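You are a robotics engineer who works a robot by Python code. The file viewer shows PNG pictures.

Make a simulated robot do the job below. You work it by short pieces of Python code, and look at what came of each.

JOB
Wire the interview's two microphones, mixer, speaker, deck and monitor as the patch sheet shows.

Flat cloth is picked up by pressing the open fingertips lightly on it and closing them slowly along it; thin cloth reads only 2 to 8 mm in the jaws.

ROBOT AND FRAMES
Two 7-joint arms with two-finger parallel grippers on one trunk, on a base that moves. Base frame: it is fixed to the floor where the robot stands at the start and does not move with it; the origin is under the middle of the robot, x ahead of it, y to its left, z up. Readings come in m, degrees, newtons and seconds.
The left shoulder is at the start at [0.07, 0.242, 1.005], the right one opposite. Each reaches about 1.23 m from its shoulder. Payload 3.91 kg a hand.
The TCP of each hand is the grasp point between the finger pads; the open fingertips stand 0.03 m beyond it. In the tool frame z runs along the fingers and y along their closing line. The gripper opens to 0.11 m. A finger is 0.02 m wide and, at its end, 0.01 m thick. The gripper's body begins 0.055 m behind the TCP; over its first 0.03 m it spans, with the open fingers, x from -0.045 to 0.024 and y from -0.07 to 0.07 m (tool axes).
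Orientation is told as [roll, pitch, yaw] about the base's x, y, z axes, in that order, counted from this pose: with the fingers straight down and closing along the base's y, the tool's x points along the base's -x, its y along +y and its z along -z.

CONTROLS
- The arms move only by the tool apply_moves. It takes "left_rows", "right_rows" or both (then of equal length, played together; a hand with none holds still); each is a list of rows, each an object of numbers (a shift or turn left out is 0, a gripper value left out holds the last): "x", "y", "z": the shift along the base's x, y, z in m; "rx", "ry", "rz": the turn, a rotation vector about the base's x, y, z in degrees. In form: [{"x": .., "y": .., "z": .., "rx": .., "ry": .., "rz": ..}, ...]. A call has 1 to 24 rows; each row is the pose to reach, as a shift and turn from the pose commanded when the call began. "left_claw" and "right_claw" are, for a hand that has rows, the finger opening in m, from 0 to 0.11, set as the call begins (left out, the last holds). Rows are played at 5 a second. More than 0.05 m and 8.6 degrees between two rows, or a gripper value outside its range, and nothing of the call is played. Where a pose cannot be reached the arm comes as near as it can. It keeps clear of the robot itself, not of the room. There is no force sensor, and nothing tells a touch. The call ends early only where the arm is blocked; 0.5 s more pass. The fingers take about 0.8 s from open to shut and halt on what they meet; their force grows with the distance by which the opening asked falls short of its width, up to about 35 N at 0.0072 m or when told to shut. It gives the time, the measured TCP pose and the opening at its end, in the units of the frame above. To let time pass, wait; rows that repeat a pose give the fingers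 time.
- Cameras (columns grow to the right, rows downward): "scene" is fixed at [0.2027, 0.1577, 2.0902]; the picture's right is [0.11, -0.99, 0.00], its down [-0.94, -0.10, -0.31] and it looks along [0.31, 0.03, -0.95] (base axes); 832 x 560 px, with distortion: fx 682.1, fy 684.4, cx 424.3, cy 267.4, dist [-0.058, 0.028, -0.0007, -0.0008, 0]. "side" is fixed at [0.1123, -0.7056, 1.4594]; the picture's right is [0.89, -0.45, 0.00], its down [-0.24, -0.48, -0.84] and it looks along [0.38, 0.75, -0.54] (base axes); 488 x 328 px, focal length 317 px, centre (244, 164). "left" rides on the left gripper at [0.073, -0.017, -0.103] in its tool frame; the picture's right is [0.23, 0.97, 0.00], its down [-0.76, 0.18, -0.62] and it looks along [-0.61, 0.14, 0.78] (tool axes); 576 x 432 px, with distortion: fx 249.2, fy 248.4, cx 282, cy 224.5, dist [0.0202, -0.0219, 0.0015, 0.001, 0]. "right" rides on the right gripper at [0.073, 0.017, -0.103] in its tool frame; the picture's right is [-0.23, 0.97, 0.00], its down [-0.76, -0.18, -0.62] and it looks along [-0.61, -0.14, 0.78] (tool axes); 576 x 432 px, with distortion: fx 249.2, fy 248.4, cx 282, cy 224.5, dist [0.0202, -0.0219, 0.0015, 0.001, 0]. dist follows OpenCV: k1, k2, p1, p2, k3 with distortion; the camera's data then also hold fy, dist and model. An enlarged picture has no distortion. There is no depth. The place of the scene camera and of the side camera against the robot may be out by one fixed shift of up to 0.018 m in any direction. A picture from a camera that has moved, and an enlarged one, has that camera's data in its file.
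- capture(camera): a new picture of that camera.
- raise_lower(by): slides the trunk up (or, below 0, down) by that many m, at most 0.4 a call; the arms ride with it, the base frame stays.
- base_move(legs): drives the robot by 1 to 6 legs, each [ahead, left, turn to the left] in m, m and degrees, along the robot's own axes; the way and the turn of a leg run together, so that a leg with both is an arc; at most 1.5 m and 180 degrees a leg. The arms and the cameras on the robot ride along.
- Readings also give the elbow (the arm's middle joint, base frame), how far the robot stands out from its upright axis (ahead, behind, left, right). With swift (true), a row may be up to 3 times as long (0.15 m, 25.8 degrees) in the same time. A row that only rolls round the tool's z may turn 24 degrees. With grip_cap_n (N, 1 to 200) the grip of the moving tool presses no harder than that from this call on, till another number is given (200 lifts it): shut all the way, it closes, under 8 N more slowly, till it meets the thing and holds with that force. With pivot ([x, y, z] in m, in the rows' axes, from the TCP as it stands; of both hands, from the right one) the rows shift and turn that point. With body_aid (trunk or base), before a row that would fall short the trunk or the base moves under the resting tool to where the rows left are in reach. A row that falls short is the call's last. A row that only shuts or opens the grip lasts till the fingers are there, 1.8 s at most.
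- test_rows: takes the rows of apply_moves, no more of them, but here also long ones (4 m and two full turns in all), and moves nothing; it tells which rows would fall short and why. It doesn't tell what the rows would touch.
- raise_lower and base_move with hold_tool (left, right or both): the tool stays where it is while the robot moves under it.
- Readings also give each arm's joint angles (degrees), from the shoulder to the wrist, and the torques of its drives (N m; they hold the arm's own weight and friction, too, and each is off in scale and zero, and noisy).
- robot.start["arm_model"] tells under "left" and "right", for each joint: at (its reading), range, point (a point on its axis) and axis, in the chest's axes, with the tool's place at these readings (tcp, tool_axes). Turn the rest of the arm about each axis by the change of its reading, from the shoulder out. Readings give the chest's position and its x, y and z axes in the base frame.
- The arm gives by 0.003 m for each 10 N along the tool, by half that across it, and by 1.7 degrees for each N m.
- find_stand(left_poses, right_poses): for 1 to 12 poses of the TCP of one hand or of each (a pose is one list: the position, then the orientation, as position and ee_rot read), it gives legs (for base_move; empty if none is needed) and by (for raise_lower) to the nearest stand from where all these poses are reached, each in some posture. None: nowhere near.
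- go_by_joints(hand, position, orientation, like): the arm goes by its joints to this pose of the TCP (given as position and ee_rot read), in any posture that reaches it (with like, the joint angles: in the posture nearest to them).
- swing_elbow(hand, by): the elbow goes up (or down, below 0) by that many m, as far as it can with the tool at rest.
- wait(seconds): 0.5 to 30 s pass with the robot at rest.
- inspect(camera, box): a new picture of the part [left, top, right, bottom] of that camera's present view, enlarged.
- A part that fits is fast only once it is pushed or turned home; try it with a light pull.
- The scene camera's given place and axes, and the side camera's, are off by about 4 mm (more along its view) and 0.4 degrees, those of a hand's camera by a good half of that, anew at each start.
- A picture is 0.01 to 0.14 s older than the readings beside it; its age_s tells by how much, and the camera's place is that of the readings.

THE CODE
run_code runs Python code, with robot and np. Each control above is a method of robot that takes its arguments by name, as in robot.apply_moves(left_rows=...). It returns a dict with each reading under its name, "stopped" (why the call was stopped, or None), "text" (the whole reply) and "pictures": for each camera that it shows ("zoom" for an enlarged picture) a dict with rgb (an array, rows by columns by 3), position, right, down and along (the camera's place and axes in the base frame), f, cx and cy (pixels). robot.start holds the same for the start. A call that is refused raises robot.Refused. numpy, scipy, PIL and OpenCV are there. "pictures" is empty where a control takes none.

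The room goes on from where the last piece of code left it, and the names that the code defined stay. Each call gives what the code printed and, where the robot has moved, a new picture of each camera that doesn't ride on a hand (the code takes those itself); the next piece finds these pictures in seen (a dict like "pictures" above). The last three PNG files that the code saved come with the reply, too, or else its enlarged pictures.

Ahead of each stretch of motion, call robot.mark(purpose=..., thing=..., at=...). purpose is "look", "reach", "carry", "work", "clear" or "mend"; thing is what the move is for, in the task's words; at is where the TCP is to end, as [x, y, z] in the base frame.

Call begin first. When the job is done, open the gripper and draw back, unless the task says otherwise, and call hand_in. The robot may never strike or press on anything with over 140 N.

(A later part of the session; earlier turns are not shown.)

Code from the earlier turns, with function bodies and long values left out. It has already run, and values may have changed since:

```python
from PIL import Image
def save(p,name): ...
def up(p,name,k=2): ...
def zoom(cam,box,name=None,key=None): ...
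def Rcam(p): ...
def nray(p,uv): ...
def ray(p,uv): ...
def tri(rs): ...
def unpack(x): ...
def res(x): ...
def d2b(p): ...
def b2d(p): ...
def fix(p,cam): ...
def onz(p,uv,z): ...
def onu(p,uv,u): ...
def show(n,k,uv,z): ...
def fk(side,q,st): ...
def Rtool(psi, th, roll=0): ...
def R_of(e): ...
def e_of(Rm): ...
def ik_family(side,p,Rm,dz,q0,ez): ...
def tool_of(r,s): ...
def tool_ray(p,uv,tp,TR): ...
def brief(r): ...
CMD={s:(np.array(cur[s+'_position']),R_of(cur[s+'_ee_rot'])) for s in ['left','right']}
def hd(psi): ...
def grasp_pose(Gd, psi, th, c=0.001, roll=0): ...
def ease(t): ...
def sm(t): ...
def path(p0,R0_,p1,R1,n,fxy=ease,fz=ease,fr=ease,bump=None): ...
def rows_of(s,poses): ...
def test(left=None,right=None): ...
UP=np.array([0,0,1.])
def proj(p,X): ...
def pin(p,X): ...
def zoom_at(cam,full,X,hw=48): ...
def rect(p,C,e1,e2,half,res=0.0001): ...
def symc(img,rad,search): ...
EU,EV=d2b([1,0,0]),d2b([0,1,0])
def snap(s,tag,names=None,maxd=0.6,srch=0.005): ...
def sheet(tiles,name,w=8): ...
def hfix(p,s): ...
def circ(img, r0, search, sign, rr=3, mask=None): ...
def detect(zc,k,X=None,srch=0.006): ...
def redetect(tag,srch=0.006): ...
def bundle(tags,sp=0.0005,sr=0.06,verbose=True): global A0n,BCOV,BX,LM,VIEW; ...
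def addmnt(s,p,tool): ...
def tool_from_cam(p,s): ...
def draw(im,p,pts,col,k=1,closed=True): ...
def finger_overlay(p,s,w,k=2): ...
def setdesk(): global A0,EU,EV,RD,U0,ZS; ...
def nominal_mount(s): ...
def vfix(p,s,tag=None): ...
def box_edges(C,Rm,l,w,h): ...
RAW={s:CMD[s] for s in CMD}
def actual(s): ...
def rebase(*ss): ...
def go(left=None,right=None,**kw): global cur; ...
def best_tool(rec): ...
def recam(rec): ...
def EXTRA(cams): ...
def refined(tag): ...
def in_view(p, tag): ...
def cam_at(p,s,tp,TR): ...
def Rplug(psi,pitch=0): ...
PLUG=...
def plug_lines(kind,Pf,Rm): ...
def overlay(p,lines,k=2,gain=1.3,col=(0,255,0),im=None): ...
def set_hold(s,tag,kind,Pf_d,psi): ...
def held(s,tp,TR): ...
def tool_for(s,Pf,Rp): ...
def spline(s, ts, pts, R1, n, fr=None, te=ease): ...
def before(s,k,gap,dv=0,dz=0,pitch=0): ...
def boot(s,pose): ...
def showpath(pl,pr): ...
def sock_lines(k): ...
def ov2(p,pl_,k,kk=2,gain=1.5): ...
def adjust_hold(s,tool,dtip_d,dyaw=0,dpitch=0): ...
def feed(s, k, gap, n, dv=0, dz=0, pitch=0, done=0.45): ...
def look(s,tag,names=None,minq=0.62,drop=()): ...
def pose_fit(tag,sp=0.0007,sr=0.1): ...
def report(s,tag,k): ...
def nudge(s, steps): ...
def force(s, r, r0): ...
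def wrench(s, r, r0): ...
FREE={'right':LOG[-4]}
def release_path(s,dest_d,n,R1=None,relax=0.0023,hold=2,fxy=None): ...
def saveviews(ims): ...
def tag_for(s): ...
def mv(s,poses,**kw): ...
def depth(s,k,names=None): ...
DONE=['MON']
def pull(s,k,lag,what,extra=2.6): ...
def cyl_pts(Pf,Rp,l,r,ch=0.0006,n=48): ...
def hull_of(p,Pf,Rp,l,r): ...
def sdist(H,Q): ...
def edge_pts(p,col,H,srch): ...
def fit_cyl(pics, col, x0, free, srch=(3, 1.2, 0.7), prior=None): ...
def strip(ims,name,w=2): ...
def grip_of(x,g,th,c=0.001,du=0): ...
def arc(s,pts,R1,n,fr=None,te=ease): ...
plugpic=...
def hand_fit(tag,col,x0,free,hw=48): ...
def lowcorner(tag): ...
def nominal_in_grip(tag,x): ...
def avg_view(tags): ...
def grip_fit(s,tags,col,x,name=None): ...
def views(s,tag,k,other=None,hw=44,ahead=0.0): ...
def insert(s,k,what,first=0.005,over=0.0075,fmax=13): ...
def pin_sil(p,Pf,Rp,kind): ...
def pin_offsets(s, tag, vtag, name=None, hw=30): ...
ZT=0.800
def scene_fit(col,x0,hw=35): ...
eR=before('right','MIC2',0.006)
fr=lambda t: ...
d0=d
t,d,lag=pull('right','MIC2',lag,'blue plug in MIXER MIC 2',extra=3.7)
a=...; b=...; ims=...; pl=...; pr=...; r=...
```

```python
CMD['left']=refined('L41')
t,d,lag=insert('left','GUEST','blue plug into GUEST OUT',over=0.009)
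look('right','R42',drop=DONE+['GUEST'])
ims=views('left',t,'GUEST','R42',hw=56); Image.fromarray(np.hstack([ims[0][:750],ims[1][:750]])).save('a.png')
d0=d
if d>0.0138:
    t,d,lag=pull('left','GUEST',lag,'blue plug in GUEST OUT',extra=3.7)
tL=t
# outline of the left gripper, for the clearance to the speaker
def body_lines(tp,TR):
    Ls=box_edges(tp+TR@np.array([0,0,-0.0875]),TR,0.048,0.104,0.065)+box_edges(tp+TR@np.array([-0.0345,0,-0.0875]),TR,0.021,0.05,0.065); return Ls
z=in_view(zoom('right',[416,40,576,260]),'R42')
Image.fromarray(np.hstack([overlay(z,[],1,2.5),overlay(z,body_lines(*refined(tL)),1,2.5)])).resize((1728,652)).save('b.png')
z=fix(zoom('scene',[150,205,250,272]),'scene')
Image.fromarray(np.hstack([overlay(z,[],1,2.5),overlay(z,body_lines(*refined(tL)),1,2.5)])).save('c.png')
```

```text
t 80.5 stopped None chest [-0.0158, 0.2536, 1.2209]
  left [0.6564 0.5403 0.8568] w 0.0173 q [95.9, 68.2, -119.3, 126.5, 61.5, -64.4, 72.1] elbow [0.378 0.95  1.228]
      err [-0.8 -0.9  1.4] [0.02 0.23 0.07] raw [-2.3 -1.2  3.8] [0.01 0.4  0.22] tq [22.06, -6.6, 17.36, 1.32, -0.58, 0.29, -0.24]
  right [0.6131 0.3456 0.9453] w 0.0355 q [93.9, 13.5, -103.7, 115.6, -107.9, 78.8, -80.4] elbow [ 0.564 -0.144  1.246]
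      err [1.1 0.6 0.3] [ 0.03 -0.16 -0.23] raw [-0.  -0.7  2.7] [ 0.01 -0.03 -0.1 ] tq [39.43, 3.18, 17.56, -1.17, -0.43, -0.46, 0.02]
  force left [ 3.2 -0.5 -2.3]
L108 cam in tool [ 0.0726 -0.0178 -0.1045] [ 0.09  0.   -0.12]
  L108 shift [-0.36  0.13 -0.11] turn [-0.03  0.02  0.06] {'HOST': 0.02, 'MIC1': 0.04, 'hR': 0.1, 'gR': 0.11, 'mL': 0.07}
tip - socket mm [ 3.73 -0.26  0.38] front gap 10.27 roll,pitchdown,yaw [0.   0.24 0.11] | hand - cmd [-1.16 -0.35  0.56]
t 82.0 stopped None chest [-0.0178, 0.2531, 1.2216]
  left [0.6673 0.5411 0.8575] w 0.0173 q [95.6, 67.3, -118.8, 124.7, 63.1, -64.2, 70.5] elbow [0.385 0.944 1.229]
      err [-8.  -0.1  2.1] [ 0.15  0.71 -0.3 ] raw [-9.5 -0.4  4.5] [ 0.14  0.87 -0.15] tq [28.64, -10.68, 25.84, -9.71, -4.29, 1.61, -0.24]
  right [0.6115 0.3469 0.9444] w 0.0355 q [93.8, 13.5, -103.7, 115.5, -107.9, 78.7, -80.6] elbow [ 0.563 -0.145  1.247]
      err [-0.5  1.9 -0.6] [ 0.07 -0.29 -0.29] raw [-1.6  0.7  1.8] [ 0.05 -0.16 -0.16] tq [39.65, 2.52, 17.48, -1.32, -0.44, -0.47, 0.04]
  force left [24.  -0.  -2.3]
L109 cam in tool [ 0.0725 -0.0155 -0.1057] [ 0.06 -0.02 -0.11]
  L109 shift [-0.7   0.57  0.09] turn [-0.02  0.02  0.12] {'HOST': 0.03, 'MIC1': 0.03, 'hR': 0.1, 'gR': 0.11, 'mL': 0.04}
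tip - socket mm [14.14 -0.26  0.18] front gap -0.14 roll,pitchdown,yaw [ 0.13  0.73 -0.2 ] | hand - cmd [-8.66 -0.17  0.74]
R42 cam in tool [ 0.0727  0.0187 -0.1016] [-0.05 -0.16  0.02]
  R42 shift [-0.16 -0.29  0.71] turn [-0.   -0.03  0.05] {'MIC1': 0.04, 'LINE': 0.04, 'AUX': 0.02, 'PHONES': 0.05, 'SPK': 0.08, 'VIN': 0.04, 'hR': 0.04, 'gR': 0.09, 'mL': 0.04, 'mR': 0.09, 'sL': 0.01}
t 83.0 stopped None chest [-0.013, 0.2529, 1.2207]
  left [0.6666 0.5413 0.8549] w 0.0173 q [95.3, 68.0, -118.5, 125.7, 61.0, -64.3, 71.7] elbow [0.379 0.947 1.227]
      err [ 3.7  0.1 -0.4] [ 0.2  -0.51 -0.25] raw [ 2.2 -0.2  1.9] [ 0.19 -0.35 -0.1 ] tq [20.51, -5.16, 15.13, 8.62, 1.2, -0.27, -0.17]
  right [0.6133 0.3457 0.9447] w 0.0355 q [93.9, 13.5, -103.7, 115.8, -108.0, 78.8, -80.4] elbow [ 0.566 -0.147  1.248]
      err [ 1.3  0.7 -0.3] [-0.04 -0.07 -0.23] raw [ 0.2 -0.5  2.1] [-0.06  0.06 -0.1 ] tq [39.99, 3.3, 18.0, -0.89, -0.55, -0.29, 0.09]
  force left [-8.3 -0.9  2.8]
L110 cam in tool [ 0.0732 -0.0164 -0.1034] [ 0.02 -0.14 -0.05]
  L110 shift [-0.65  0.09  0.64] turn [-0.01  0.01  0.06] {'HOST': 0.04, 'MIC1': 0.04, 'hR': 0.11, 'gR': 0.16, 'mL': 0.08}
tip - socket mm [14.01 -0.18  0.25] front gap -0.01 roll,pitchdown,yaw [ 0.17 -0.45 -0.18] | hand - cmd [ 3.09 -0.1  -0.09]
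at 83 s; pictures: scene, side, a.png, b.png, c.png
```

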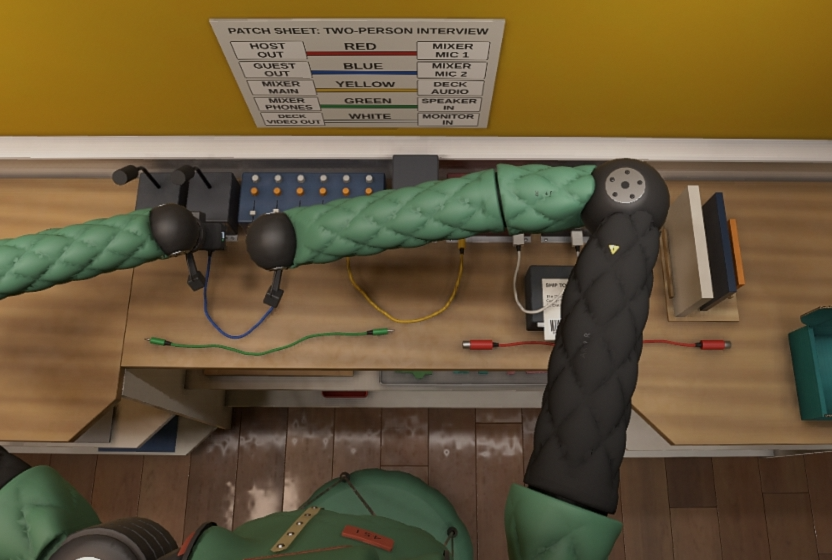

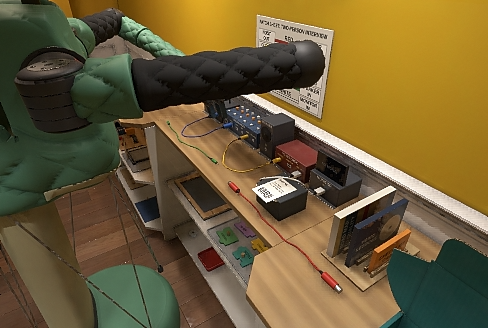

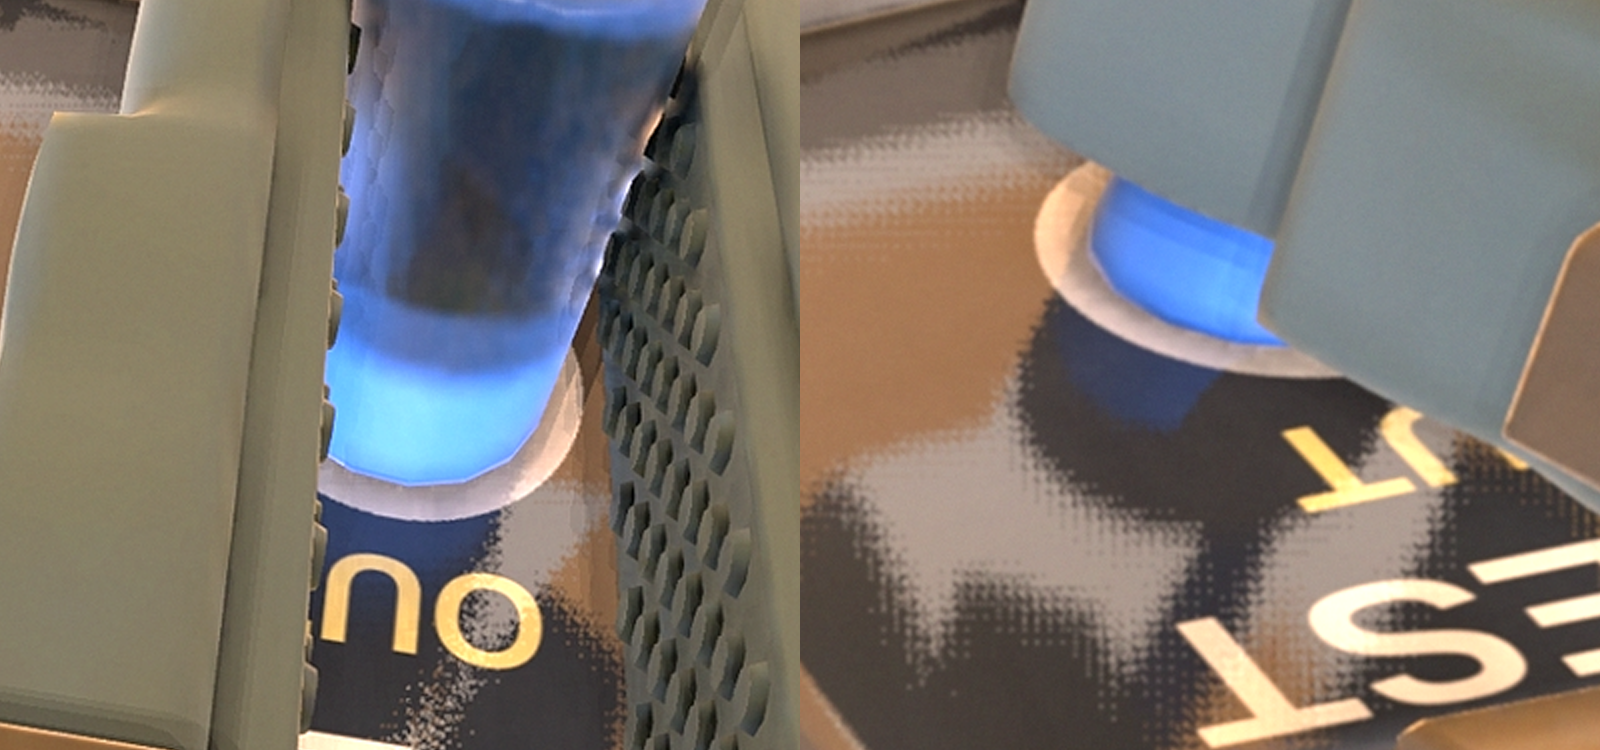

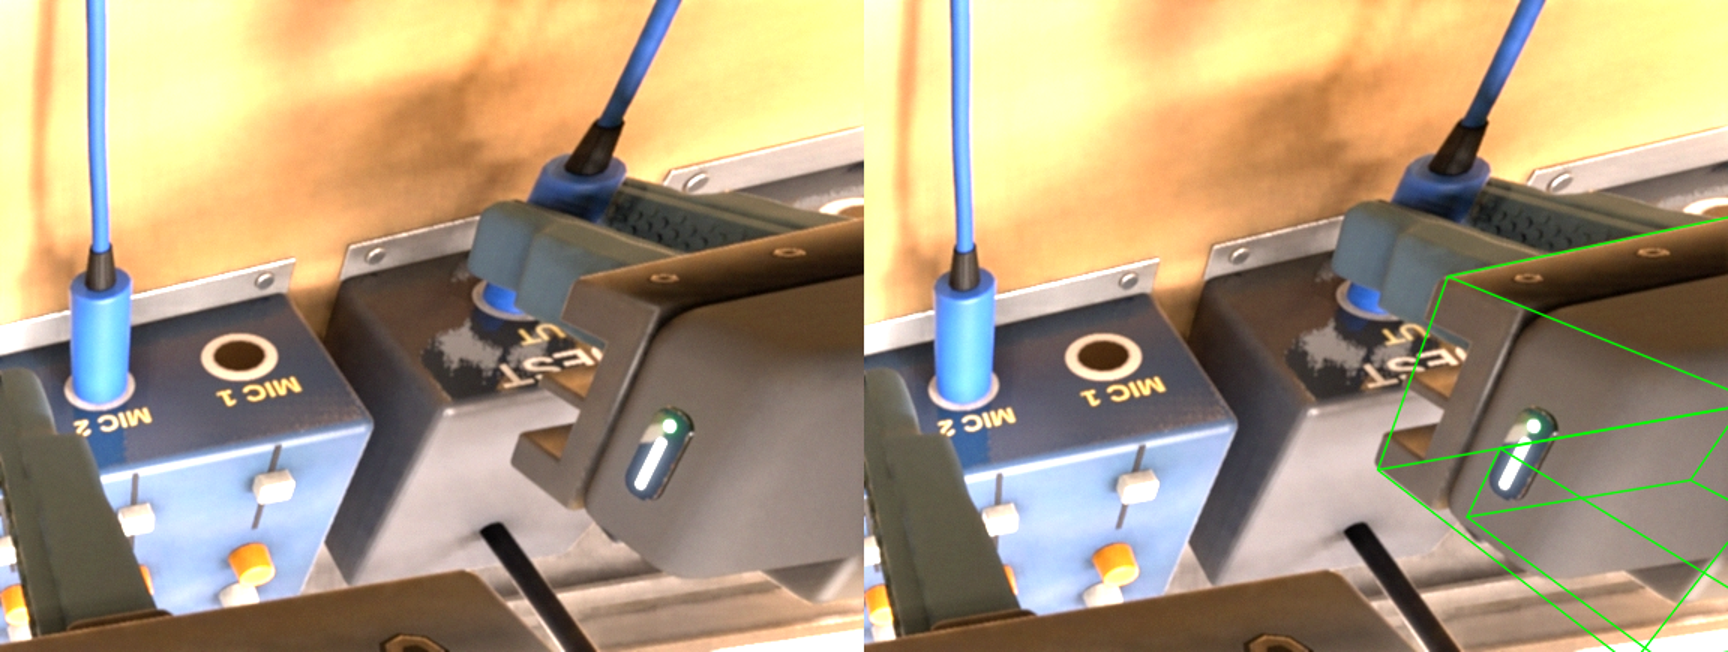

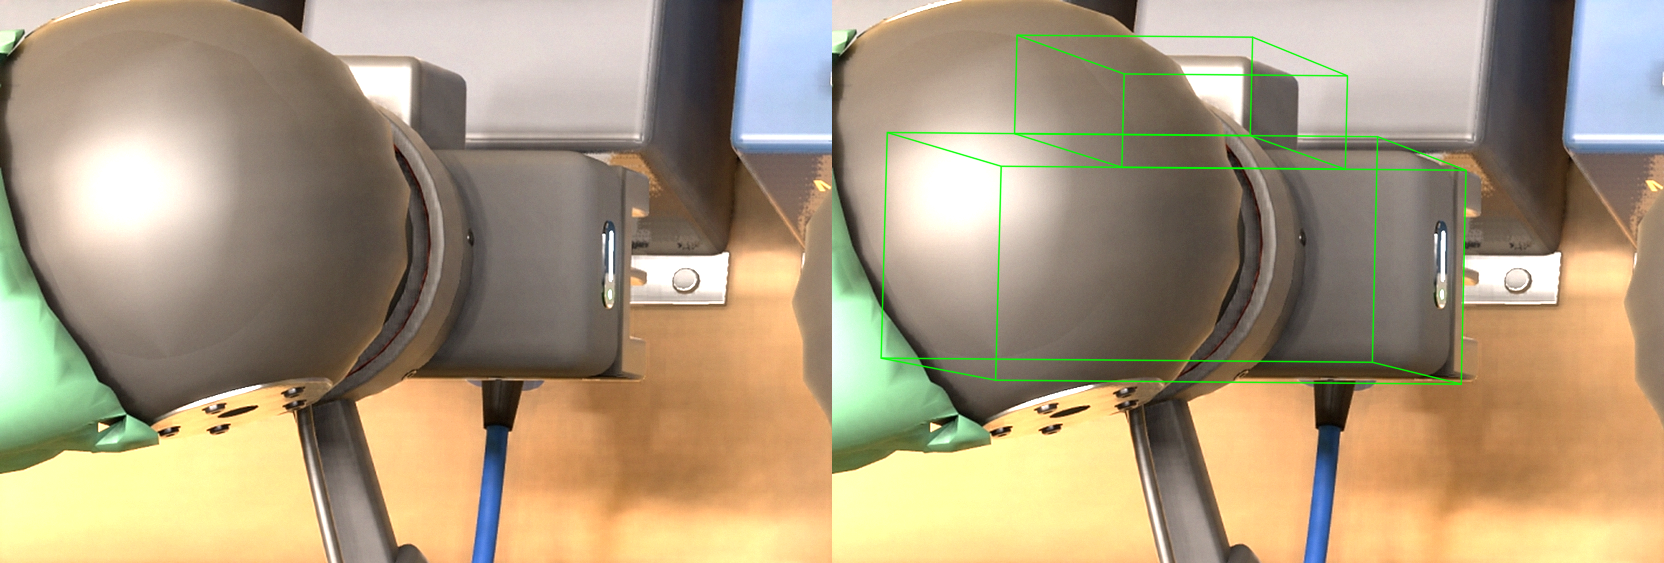

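```python
DONE.append('GUEST')
S=fix(robot.capture(camera='scene')['pictures']['scene'],'scene')
f0=onz(S,(150.5,340.5),ZT+.006); f1=onz(S,(164,342.5),ZT+.006); psi=np.degrees(np.arctan2(*(f0-f1)[1::-1])); print(f0,psi)
def scene_fit(col,x0,hw=35,free=(0,1,3)):
    full=fix(robot.capture(camera='scene')['pictures']['scene'],'scene'); x0=np.array(x0,float)
    z=fix(zoom_at('scene',full,d2b(x0[:3]-0.5*x0[5]*hd(x0[3])),hw),'scene')
    return fit_cyl([z],col,x0,free,srch=(5,2,1,0.7))
PLUG['green'].update(l=0.0276,r=0.0058)
GL,i2=scene_fit('green',[*f0,psi,0,.0276,.0058]); GR,i3=scene_fit('green',[0.502,0.190,ZT+.006,-85,0,.0276,.0058])
strip(i2+i3,'a.png')
gL=grip_of(GL,0.0165,16,c=0.001); 
def grip_by_corner(x,gc,th,c):
    t=np.radians(th); h=x[2]-ZT-c; g=gc-(0.01/np.cos(t)-h*np.tan(t)); print('grip point behind front',round(g,4)); return grip_of(x,g,th,c=c)
gL=grip_by_corner(GL,0.0255,16,0.0008); gR=grip_by_corner(GR,0.024,24,0.0006)
CMD['right']=refined('R42')
p0=CMD['left'][0]+EU*lag[0]; R0_=CMD['left'][1]; keep=CMD['left']; CMD['left']=(p0,R0_)
n=18
pl=[(p0,R0_)]*2+arc('left',[p0+d2b([-0.005,0,0.04]),d2b([0.60,0.575,0.915]),d2b([0.52,0.61,0.90]),gL[0]+0.045*UP],gL[1],n-2,fr=lambda t:ease((t-0.12)/0.88)); CMD['left']=keep
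pr=arc('right',[d2b([0.545,0.26,0.925]),gR[0]+0.045*UP],gR[1],n)
showpath(pl,pr); t=test(pl,pr)
```

```text
[0.4804 0.6464 0.806 ] 82.21288115024674
fit green [0.4813 0.6453 0.806 ] [80.05  0.  ] [27.6  5.8] med mm 0.046 139
fit green [0.502  0.1936 0.806 ] [-84.35   0.  ] [27.6  5.8] med mm 0.025 160
grip point behind front 0.0166
grip point behind front 0.0155
[0.666 0.541 0.855] [0.608 0.341 0.946] boots 0.226
[0.666 0.541 0.855] [0.603 0.334 0.945] boots 0.232
[0.666 0.541 0.865] [0.598 0.327 0.945] boots 0.234
[0.665 0.541 0.877] [0.593 0.319 0.944] boots 0.237
[0.663 0.541 0.891] [0.586 0.31  0.942] boots 0.24
[0.654 0.545 0.902] [0.579 0.3   0.94 ] boots 0.245
[0.639 0.553 0.908] [0.572 0.291 0.937] boots 0.255
[0.624 0.562 0.912] [0.564 0.281 0.934] boots 0.267
[0.607 0.571 0.915] [0.556 0.271 0.93 ] boots 0.279
[0.589 0.58  0.915] [0.547 0.262 0.926] boots 0.291
[0.571 0.589 0.912] [0.539 0.254 0.921] boots 0.303
[0.554 0.597 0.909] [0.531 0.246 0.915] boots 0.315
[0.537 0.604 0.905] [0.524 0.24  0.908] boots 0.325
[0.521 0.61  0.9  ] [0.518 0.234 0.901] boots 0.334
[0.507 0.614 0.895] [0.512 0.23  0.894] boots 0.342
[0.495 0.617 0.889] [0.507 0.226 0.887] boots 0.348
[0.485 0.62  0.882] [0.503 0.223 0.882] boots 0.354
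[0.477 0.622 0.877] [0.499 0.221 0.877] boots 0.358
every row is in reach
at 83 s; pictures: scene, side, a.png
```

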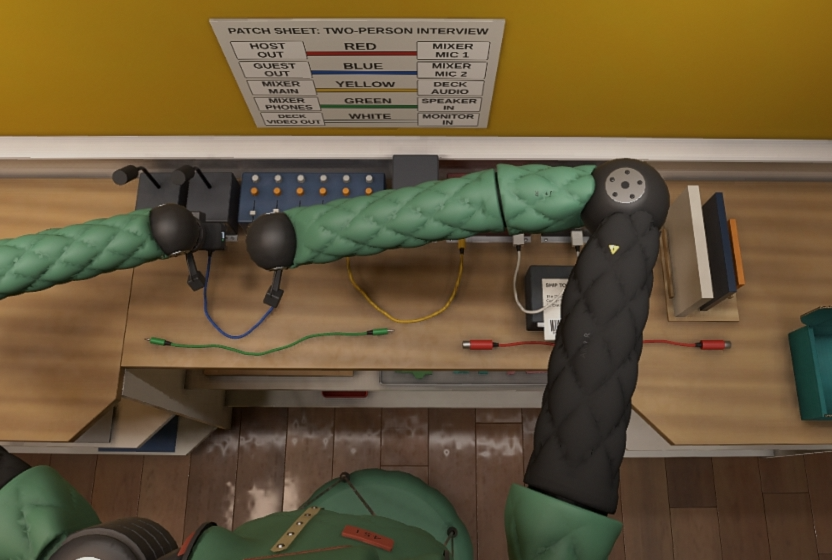

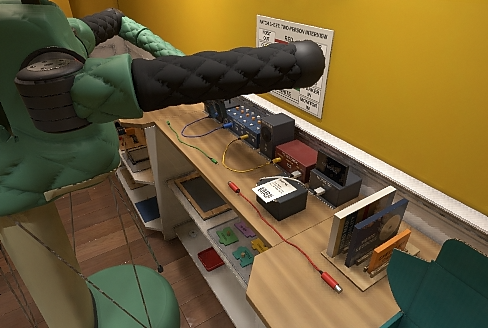

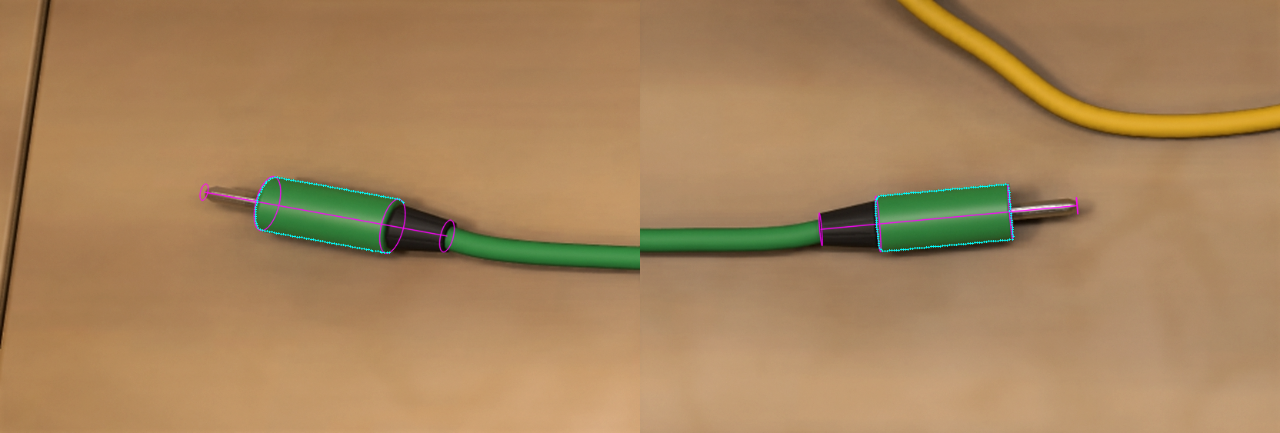

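```python
robot.mark(purpose='reach',thing='green lead plugs',at=list(gL[0]))
r=go(pl,pr,left_claw=0.031,right_claw=0.026)
a=look('left','L43',drop=DONE); b=look('right','R43',drop=DONE)
Image.fromarray(np.hstack([a['full']['rgb'],b['full']['rgb']])).save('a.png')
GL2,i1=fit_cyl([plugpic('L43',GL,40)],'green',GL,[0,1,3,5,6]); GR2,i2=fit_cyl([plugpic('R43',GR,40)],'green',GR,[0,1,3,5,6]); strip(i1+i2,'b.png')
print(GL,GR)
for s,t in [('left','L43'),('right','R43')]: print(s,'hand - raw',np.round(b2d(refined(t)[0]-RAW[s][0])*1000,1),'hand - cmd',np.round(b2d(refined(t)[0]-CMD[s][0])*1000,1))
```

```text
t 87.1 stopped None chest [-0.016, 0.2536, 1.2216]
  left [0.4762 0.6229 0.8766] w 0.031 q [93.0, 82.1, -118.3, 142.6, 61.2, -88.6, 150.5] elbow [0.258 1.001 1.212]
      err [-0.9  1.3 -0.8] [ 0.21  0.29 -0.08] raw [-2.4  1.   1.6] [0.05 0.31 0.07] tq [13.52, -4.76, 14.0, 6.3, -0.1, -0.32, -0.22]
  right [0.5017 0.2211 0.8758] w 0.0255 q [88.5, 17.6, -109.4, 124.2, -100.3, 98.1, 6.6] elbow [ 0.555 -0.183  1.195]
      err [ 2.3  0.5 -1.3] [0.07 0.08 0.17] raw [0.2 0.1 1.8] [-0.04  0.07  0.06] tq [37.65, 2.4, 15.04, 2.11, -0.24, -0.14, 0.02]
L43 cam in tool [ 0.0726 -0.0164 -0.1022] [-0.03 -0.09  0.05]
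  L43 shift [-0.13  0.03 -0.16] turn [-0.01  0.02  0.01] {'hL': 0.02}
R43 cam in tool [ 0.0756  0.0186 -0.1038] [ 0.07 -0.13  0.04]
  R43 shift [-0.56 -0.22  0.1 ] turn [-0.09  0.02 -0.  ] {'SPK': 0.06, 'mR': 0.16, 'sL': 0.13}
fit green [0.4816 0.6457 0.806 ] [80.  0.] [28.34  5.88] med mm 0.015 136
fit green [0.5026 0.1929 0.806 ] [-84.41   0.  ] [28.32  5.91] med mm 0.019 136
[ 0.4813  0.6453  0.806  80.0512  0.      0.0276  0.0058] [  0.502    0.1936   0.806  -84.3549   0.       0.0276   0.0058]
left hand - raw [-2.3  0.6  1.7] hand - cmd [-0.8  0.9 -0.7]
right hand - raw [-1.  -1.5  2.1] hand - cmd [ 1.1 -1.1 -1. ]
at 87 s; pictures: scene, side, a.png, b.png
```

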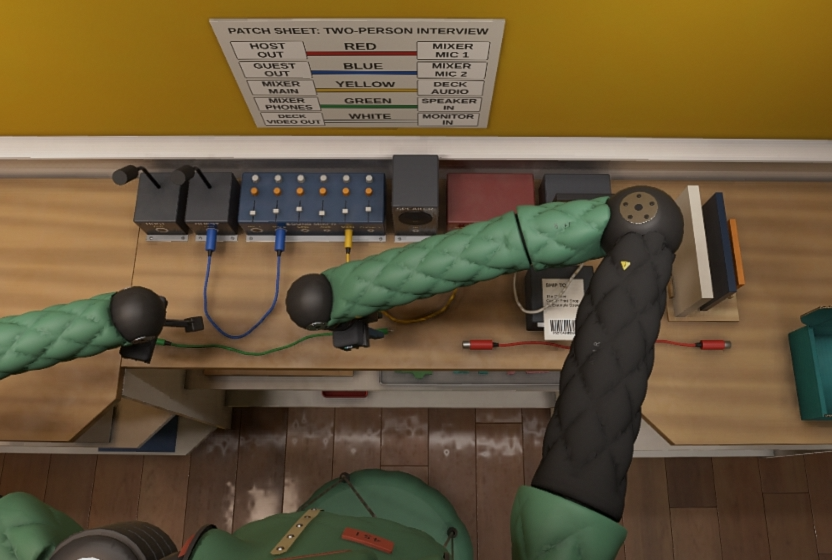

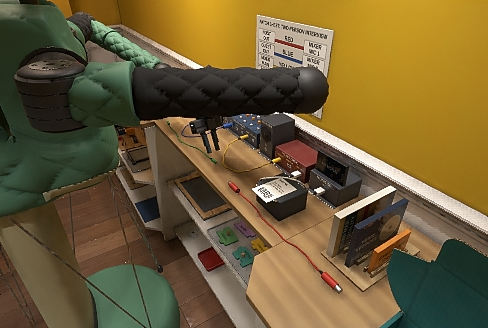

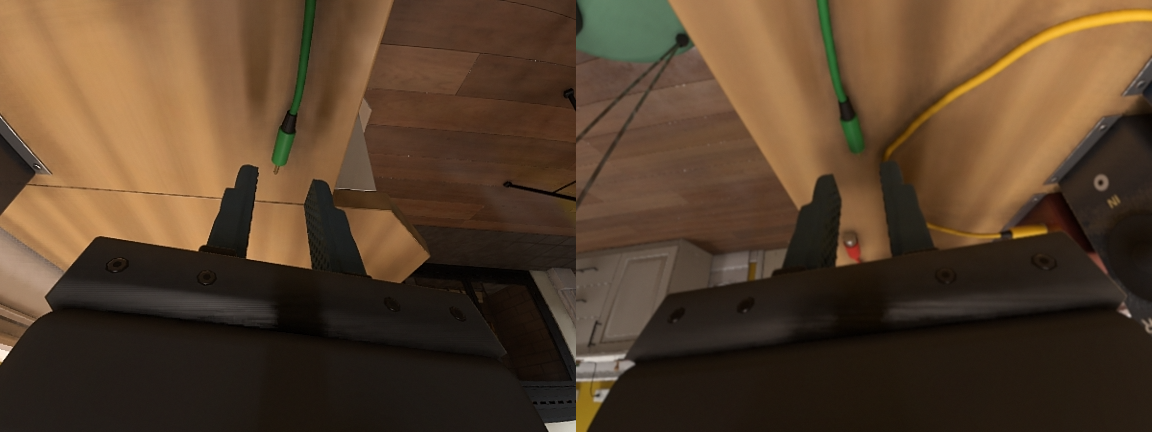

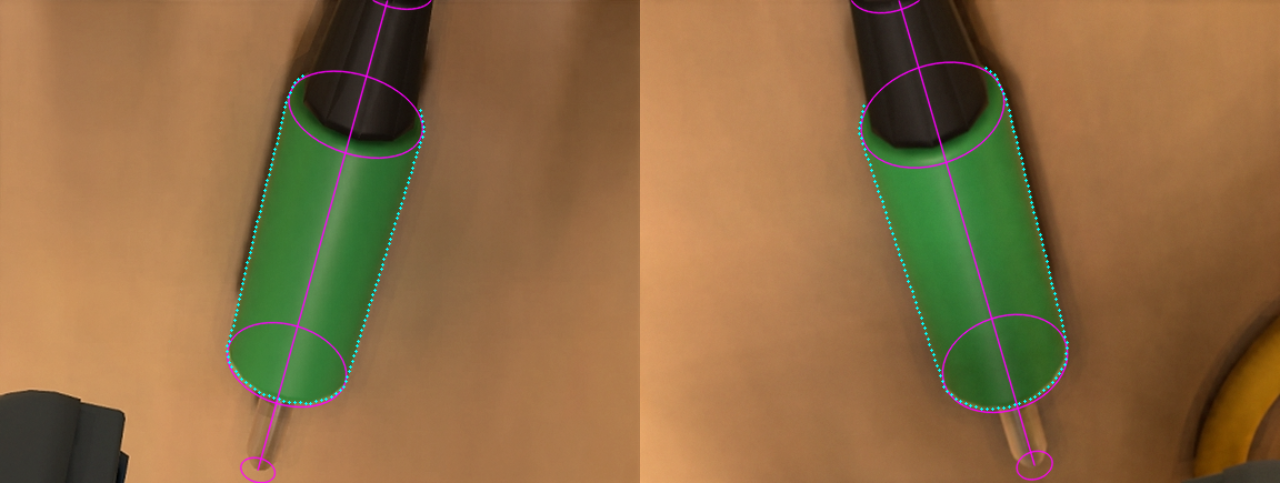

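```python
PLUG['green'].update(l=0.0283,r=0.0059); GL=GL2.copy();GR=GR2.copy(); GL[5:]=GR[5:]=(.0283,.0059)
CMD['left']=refined('L43');CMD['right']=refined('R43')
gL=grip_by_corner(GL,0.0258,16,0.0006); gR=grip_by_corner(GR,0.0245,24,0.0002)
pl=path(*CMD['left'],*gL,4,fxy=lambda t:sm(t/0.5),fz=sm); pr=path(*CMD['right'],*gR,4,fxy=lambda t:sm(t/0.5),fz=sm)
robot.mark(purpose='reach',thing='green lead plugs',at=list(gL[0]))
r=go(pl,pr)
a=look('left','L44',drop=DONE); b=look('right','R44',drop=DONE)
xl,i1=hand_fit('L44','green',GL,[0,1,3,5,6],hw=44); xr,i2=hand_fit('R44','green',GR,[0,1,3,5,6],hw=44)
print('finger corners',lowcorner('L44'),lowcorner('R44'))
strip(i1+i2,'a.png'); Image.fromarray(np.hstack([a['full']['rgb'],b['full']['rgb']])).save('b.png')
```

```text
grip point behind front 0.0169
grip point behind front 0.0161
t 88.3 stopped None chest [-0.0157, 0.2536, 1.2216]
  left [0.4787 0.6195 0.8338] w 0.031 q [88.4, 79.8, -119.8, 140.2, 56.7, -85.1, 152.5] elbow [0.277 0.995 1.201]
      err [ 1.3 -2.1  1.7] [ 0.24  0.29 -0.05] raw [-1.  -1.5  3.3] [0.25 0.55 0.07] tq [14.15, 0.49, 13.65, 7.32, -0.12, -0.19, -0.19]
  right [0.5007 0.2219 0.8317] w 0.0255 q [85.6, 16.8, -112.1, 122.2, -104.1, 96.6, 7.1] elbow [ 0.556 -0.174  1.167]
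      err [ 0.7  1.6 -0. ] [ 0.03 -0.02  0.01] raw [-0.3  0.   2.1] [-0.03  0.1   0.1 ] tq [37.14, 2.21, 15.2, 2.85, -0.24, -0.16, 0.05]
L44 cam in tool [ 0.0742 -0.0174 -0.1048] [ 0.02 -0.12 -0.12]
  L44 shift [0. 0. 0.] turn [0. 0. 0.] {}
R44 cam in tool [ 0.0752  0.0194 -0.1031] [ 0.01  0.02 -0.09]
  R44 shift [-0.16 -0.1   0.08] turn [-0.04  0.01  0.01] {'SPK': 0.04, 'sL': 0.19}
fit green [0.4827 0.6458 0.806 ] [79.99  0.  ] [28.48  5.93] med mm 0.016 135
fit green [0.5021 0.1928 0.806 ] [-84.4   0. ] [28.3   5.96] med mm 0.02 134
finger corners [0.4784 0.6191 0.8015] [0.4997 0.2176 0.8008]
at 88 s; pictures: scene, side, a.png, b.png
```

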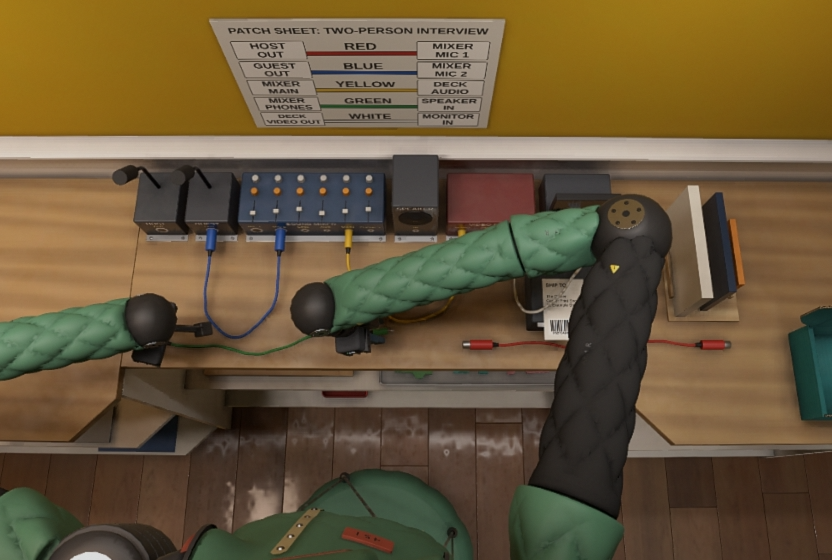

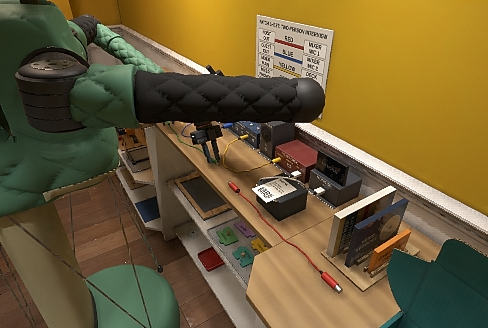

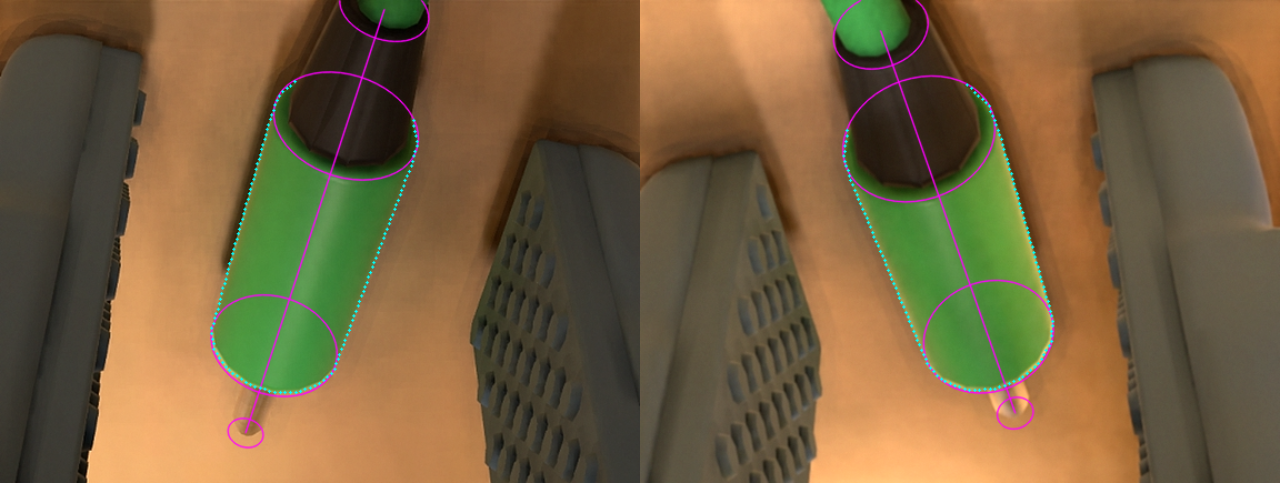

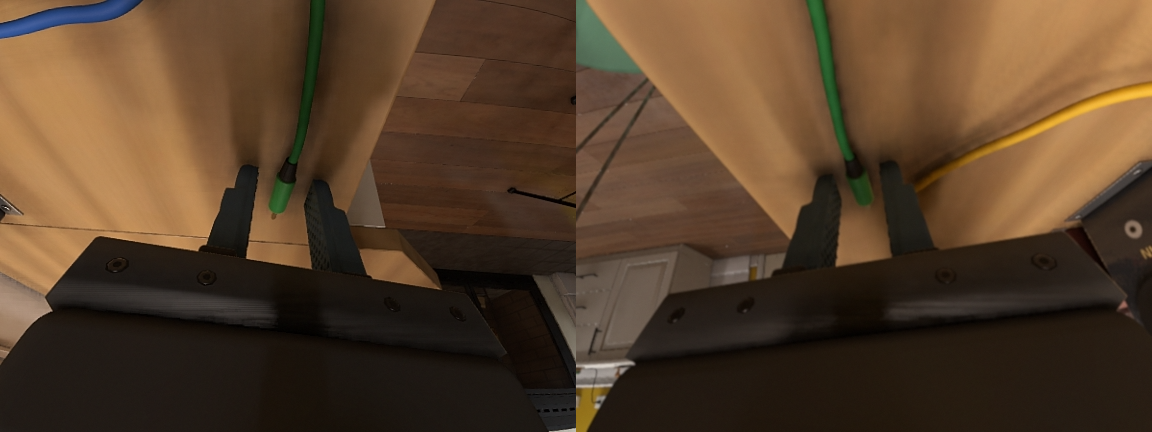

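```python
robot.mark(purpose='reach',thing='green lead plugs',at=list(gL[0]))
r=go([CMD['left']],[CMD['right']],left_claw=0.0,right_claw=0.0)
a=look('left','L45',drop=DONE); b=look('right','R45',drop=DONE); plugpic('L45',GL,44);plugpic('R45',GR,44)
strip(grip_fit('left',['L44','L45'],'green',GL)+grip_fit('right',['R44','R45'],'green',GR),'a.png')
eR=before('right','SPK',0.006); eL=before('left','PHONES',0.04,dv=0.11,dz=0.06)
print(b2d(eR[0]),b2d(eL[0]))
n=20; fr=lambda t:ease((t-0.08)/0.75)
pr=arc('right',[d2b([0.505,0.22,0.885]),d2b([0.56,0.185,0.92]),d2b([0.62,0.15,0.895]),eR[0]],eR[1],n,fr)
pl=arc('left',[d2b([0.485,0.585,0.89]),d2b([0.54,0.46,0.935]),d2b([0.59,0.38,0.93]),eL[0]],eL[1],n,fr)
print(np.linalg.norm(boot('left',CMD['left'])-boot('right',CMD['right'])))
showpath(pl,pr); t=test(pl,pr)
```

```text
t 89.1 stopped None chest [-0.0158, 0.2536, 1.2215]
  left [0.4777 0.621  0.8329] w 0.0103 q [88.3, 79.8, -119.8, 140.2, 56.2, -84.9, 152.7] elbow [0.273 0.995 1.199]
      err [ 0.3 -0.6  0.7] [ 0.11 -0.09 -0.06] raw [-2.   0.   2.4] [0.11 0.18 0.07] tq [14.4, -0.31, 13.5, 7.13, -0.13, -0.25, -0.16]
  right [0.5008 0.2217 0.8316] w 0.0102 q [85.6, 16.8, -112.1, 122.2, -104.1, 96.6, 7.0] elbow [ 0.556 -0.174  1.167]
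      err [ 0.8  1.3 -0. ] [-0.02  0.01  0.03] raw [-0.2 -0.2  2. ] [-0.07  0.12  0.12] tq [36.5, 1.97, 14.85, 2.6, -0.02, -0.02, 0.0]
L45 cam in tool [ 0.0718 -0.0149 -0.1037] [ 0.08 -0.06  0.06]
  L45 shift [0. 0. 0.] turn [0. 0. 0.] {}
R45 cam in tool [ 0.0752  0.0195 -0.103 ] [ 0.07 -0.02 -0.02]
  R45 shift [-0.29 -0.16  0.09] turn [-0.05  0.01 -0.  ] {'SPK': 0.04, 'sL': 0.23}
fit green [0.4829 0.646  0.806 ] [79.97  0.  ] [28.3  5.9] med mm 0.075 64
left hold [-0.0176  0.0002  0.0329] lean 16.13
fit green [0.5019 0.1929 0.806 ] [-84.41   0.  ] [28.3  5.9] med mm 0.047 82
right hold [-0.0146 -0.0001  0.0353] lean 24.04
[0.6484 0.1412 0.858 ] [0.6161 0.3388 0.9184]
0.3739618288446718
[0.479 0.616 0.842] [0.499 0.221 0.839] boots 0.37
[0.479 0.611 0.854] [0.5   0.22  0.848] boots 0.365
[0.481 0.604 0.867] [0.501 0.22  0.859] boots 0.358
[0.483 0.595 0.88 ] [0.502 0.22  0.871] boots 0.35
[0.486 0.581 0.893] [0.505 0.22  0.883] boots 0.337
[0.491 0.565 0.903] [0.511 0.217 0.895] boots 0.326
[0.498 0.548 0.912] [0.521 0.211 0.904] boots 0.316
[0.506 0.53  0.92 ] [0.532 0.204 0.911] boots 0.308
[0.515 0.51  0.927] [0.544 0.195 0.917] boots 0.299
[0.524 0.491 0.932] [0.557 0.187 0.92 ] boots 0.291
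[0.534 0.471 0.935] [0.57  0.179 0.919] boots 0.283
[0.545 0.452 0.935] [0.583 0.17  0.915] boots 0.275
[0.556 0.433 0.934] [0.595 0.163 0.91 ] boots 0.267
[0.567 0.415 0.933] [0.606 0.156 0.904] boots 0.26
[0.578 0.399 0.932] [0.617 0.151 0.897] boots 0.252
[0.588 0.384 0.93 ] [0.627 0.147 0.889] boots 0.243
[0.597 0.37  0.928] [0.634 0.145 0.88 ] boots 0.234
[0.604 0.357 0.925] [0.64  0.143 0.872] boots 0.224
[0.611 0.347 0.921] [0.645 0.142 0.864] boots 0.216
[0.616 0.339 0.918] [0.648 0.141 0.858] boots 0.21
left hand would fall short: row 6, 7, 8 (row 6: joint 4 at its end (1 is at the shoulder); short by 0.009 m and 3.0 degrees; the last pose is in reach with the trunk moved by -0.1 m; with body_aid the robot looks for a place from which the rows are in reach)
at 89 s; pictures: scene, side, a.png
```

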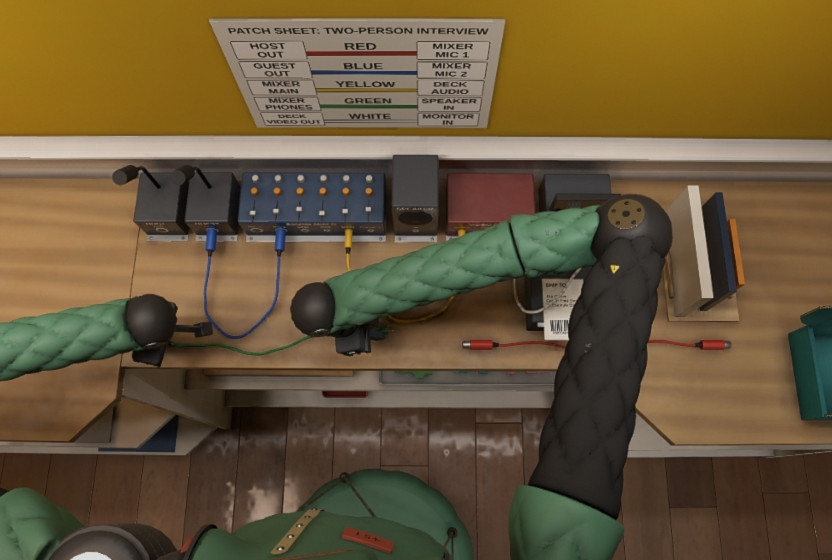

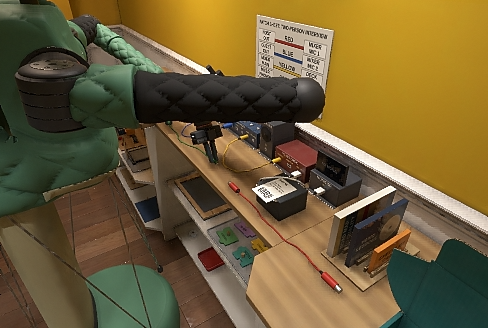

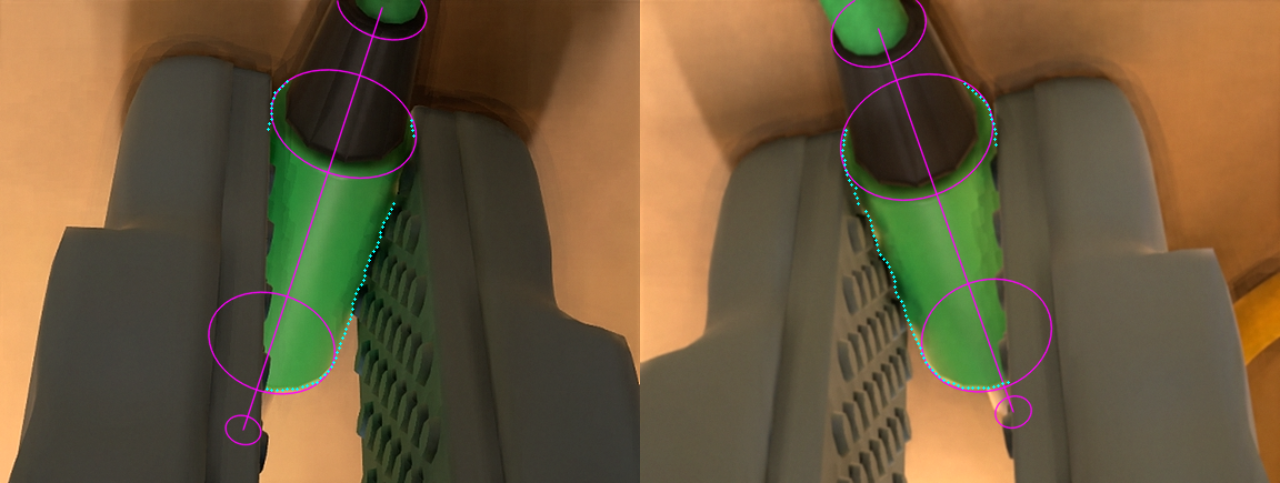

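```python
pr=arc('right',[d2b([0.512,0.218,0.89]),d2b([0.565,0.18,0.925]),d2b([0.622,0.15,0.897]),eR[0]],eR[1],n,fr)
pl=arc('left',[d2b([0.505,0.60,0.89]),d2b([0.565,0.49,0.935]),d2b([0.60,0.39,0.93]),eL[0]],eL[1],n,fr)
showpath(pl,pr); t=test(pl,pr)
if 'every row is in reach' in t['text']:
    robot.mark(purpose='carry',thing='green lead to SPEAKER IN',at=list(eR[0]))
    r=go(pl,pr); FREE['right']=r
    a=look('left','L46',drop=DONE); b=look('right','R46',drop=DONE+['SPK'])
    report('right','R46','SPK')
    ims=views('right','R46','SPK','L46',hw=44,ahead=0.0)
    Image.fromarray(np.hstack([ims[0][750:],ims[1][750:]])).save('a.png')
    Image.fromarray(np.hstack([pin_offsets('right','R46','R46'),pin_offsets('right','R46','L46',hw=36)])).save('b.png')
    Image.fromarray(np.hstack([a['full']['rgb'],b['full']['rgb']])).save('c.png')
```

```text
[0.482 0.619 0.842] [0.5  0.22 0.84] boots 0.372
[0.487 0.616 0.854] [0.5   0.22  0.849] boots 0.37
[0.492 0.612 0.868] [0.502 0.22  0.859] boots 0.366
[0.499 0.606 0.882] [0.505 0.219 0.871] boots 0.361
[0.509 0.596 0.894] [0.509 0.219 0.883] boots 0.353
[0.519 0.583 0.905] [0.515 0.217 0.895] boots 0.343
[0.528 0.566 0.915] [0.524 0.211 0.905] boots 0.334
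[0.538 0.549 0.923] [0.535 0.203 0.914] boots 0.326
[0.547 0.529 0.929] [0.546 0.194 0.92 ] boots 0.318
[0.557 0.509 0.933] [0.558 0.185 0.924] boots 0.31
[0.566 0.488 0.935] [0.572 0.176 0.924] boots 0.3
[0.574 0.467 0.935] [0.585 0.168 0.92 ] boots 0.29
[0.581 0.447 0.934] [0.597 0.162 0.914] boots 0.28
[0.588 0.427 0.933] [0.609 0.156 0.907] boots 0.269
[0.594 0.408 0.931] [0.619 0.151 0.899] boots 0.258
[0.6  0.39 0.93] [0.629 0.148 0.891] boots 0.247
[0.605 0.374 0.928] [0.636 0.145 0.881] boots 0.237
[0.609 0.36  0.924] [0.641 0.143 0.872] boots 0.226
[0.613 0.348 0.921] [0.645 0.142 0.865] boots 0.217
[0.616 0.339 0.918] [0.648 0.141 0.858] boots 0.21
every row is in reach
t 93.6 stopped None chest [-0.0144, 0.2496, 1.2169]
  left [0.6155 0.3396 0.9192] w 0.0103 q [98.0, 47.4, -113.9, 132.0, 64.4, -73.8, 95.7] elbow [0.522 0.813 1.259]
      err [-0.6  0.8  0.8] [-0.17 -0.09 -0.11] raw [-1.6  0.1  2.9] [ 0.21 -0.18 -0.01] tq [28.14, -4.83, 17.08, 1.91, -0.32, -0.17, -0.13]
  right [0.6495 0.1418 0.8554] w 0.0102 q [97.9, 31.1, -121.4, 122.6, -126.7, 64.2, -81.7] elbow [ 0.495 -0.299  1.265]
      err [ 1.   0.6 -2.6] [ 0.15  0.04 -0.2 ] raw [-0.6 -0.8  0.1] [ 0.02 -0.05 -0.1 ] tq [38.54, 1.92, 15.58, 0.99, -0.62, -0.33, 0.1]
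L46 cam in tool [ 0.0733 -0.0172 -0.1037] [-0.08 -0.05 -0.08]
  L46 shift [ 0.32 -0.57  0.47] turn [-0.01 -0.02  0.05] {'HOST': 0.07, 'MIC1': 0.02, 'AUX': 0.03, 'PHONES': 0.03, 'SPK': 0.04, 'hL': 0.8, 'gR': 0.18, 'mL': 0.14, 'mR': 0.09, 'sL': 0.09}
R46 cam in tool [ 0.073   0.019  -0.1028] [ 0.28 -0.1   0.14]
  R46 shift [-0.59  0.11  1.37] turn [-0.02 -0.02 -0.03] {'PHONES': 0.03, 'VIN': 0.03, 'mR': 0.06, 'sL': 0.13, 'dL': 0.04}
tip - socket mm [-5.62 -0.05 -1.26] front gap 19.62 roll,pitchdown,yaw [ 0.2   0.07 -0.11] | hand - cmd [ 0.41 -0.07 -1.21]
R46 px/mm 31.8 n (desk) [ 0.    0.98 -0.17]
L46 px/mm 31.8 n (desk) [ 0.    0.68 -0.73]
at 94 s; pictures: scene, side, a.png, b.png, c.png
```

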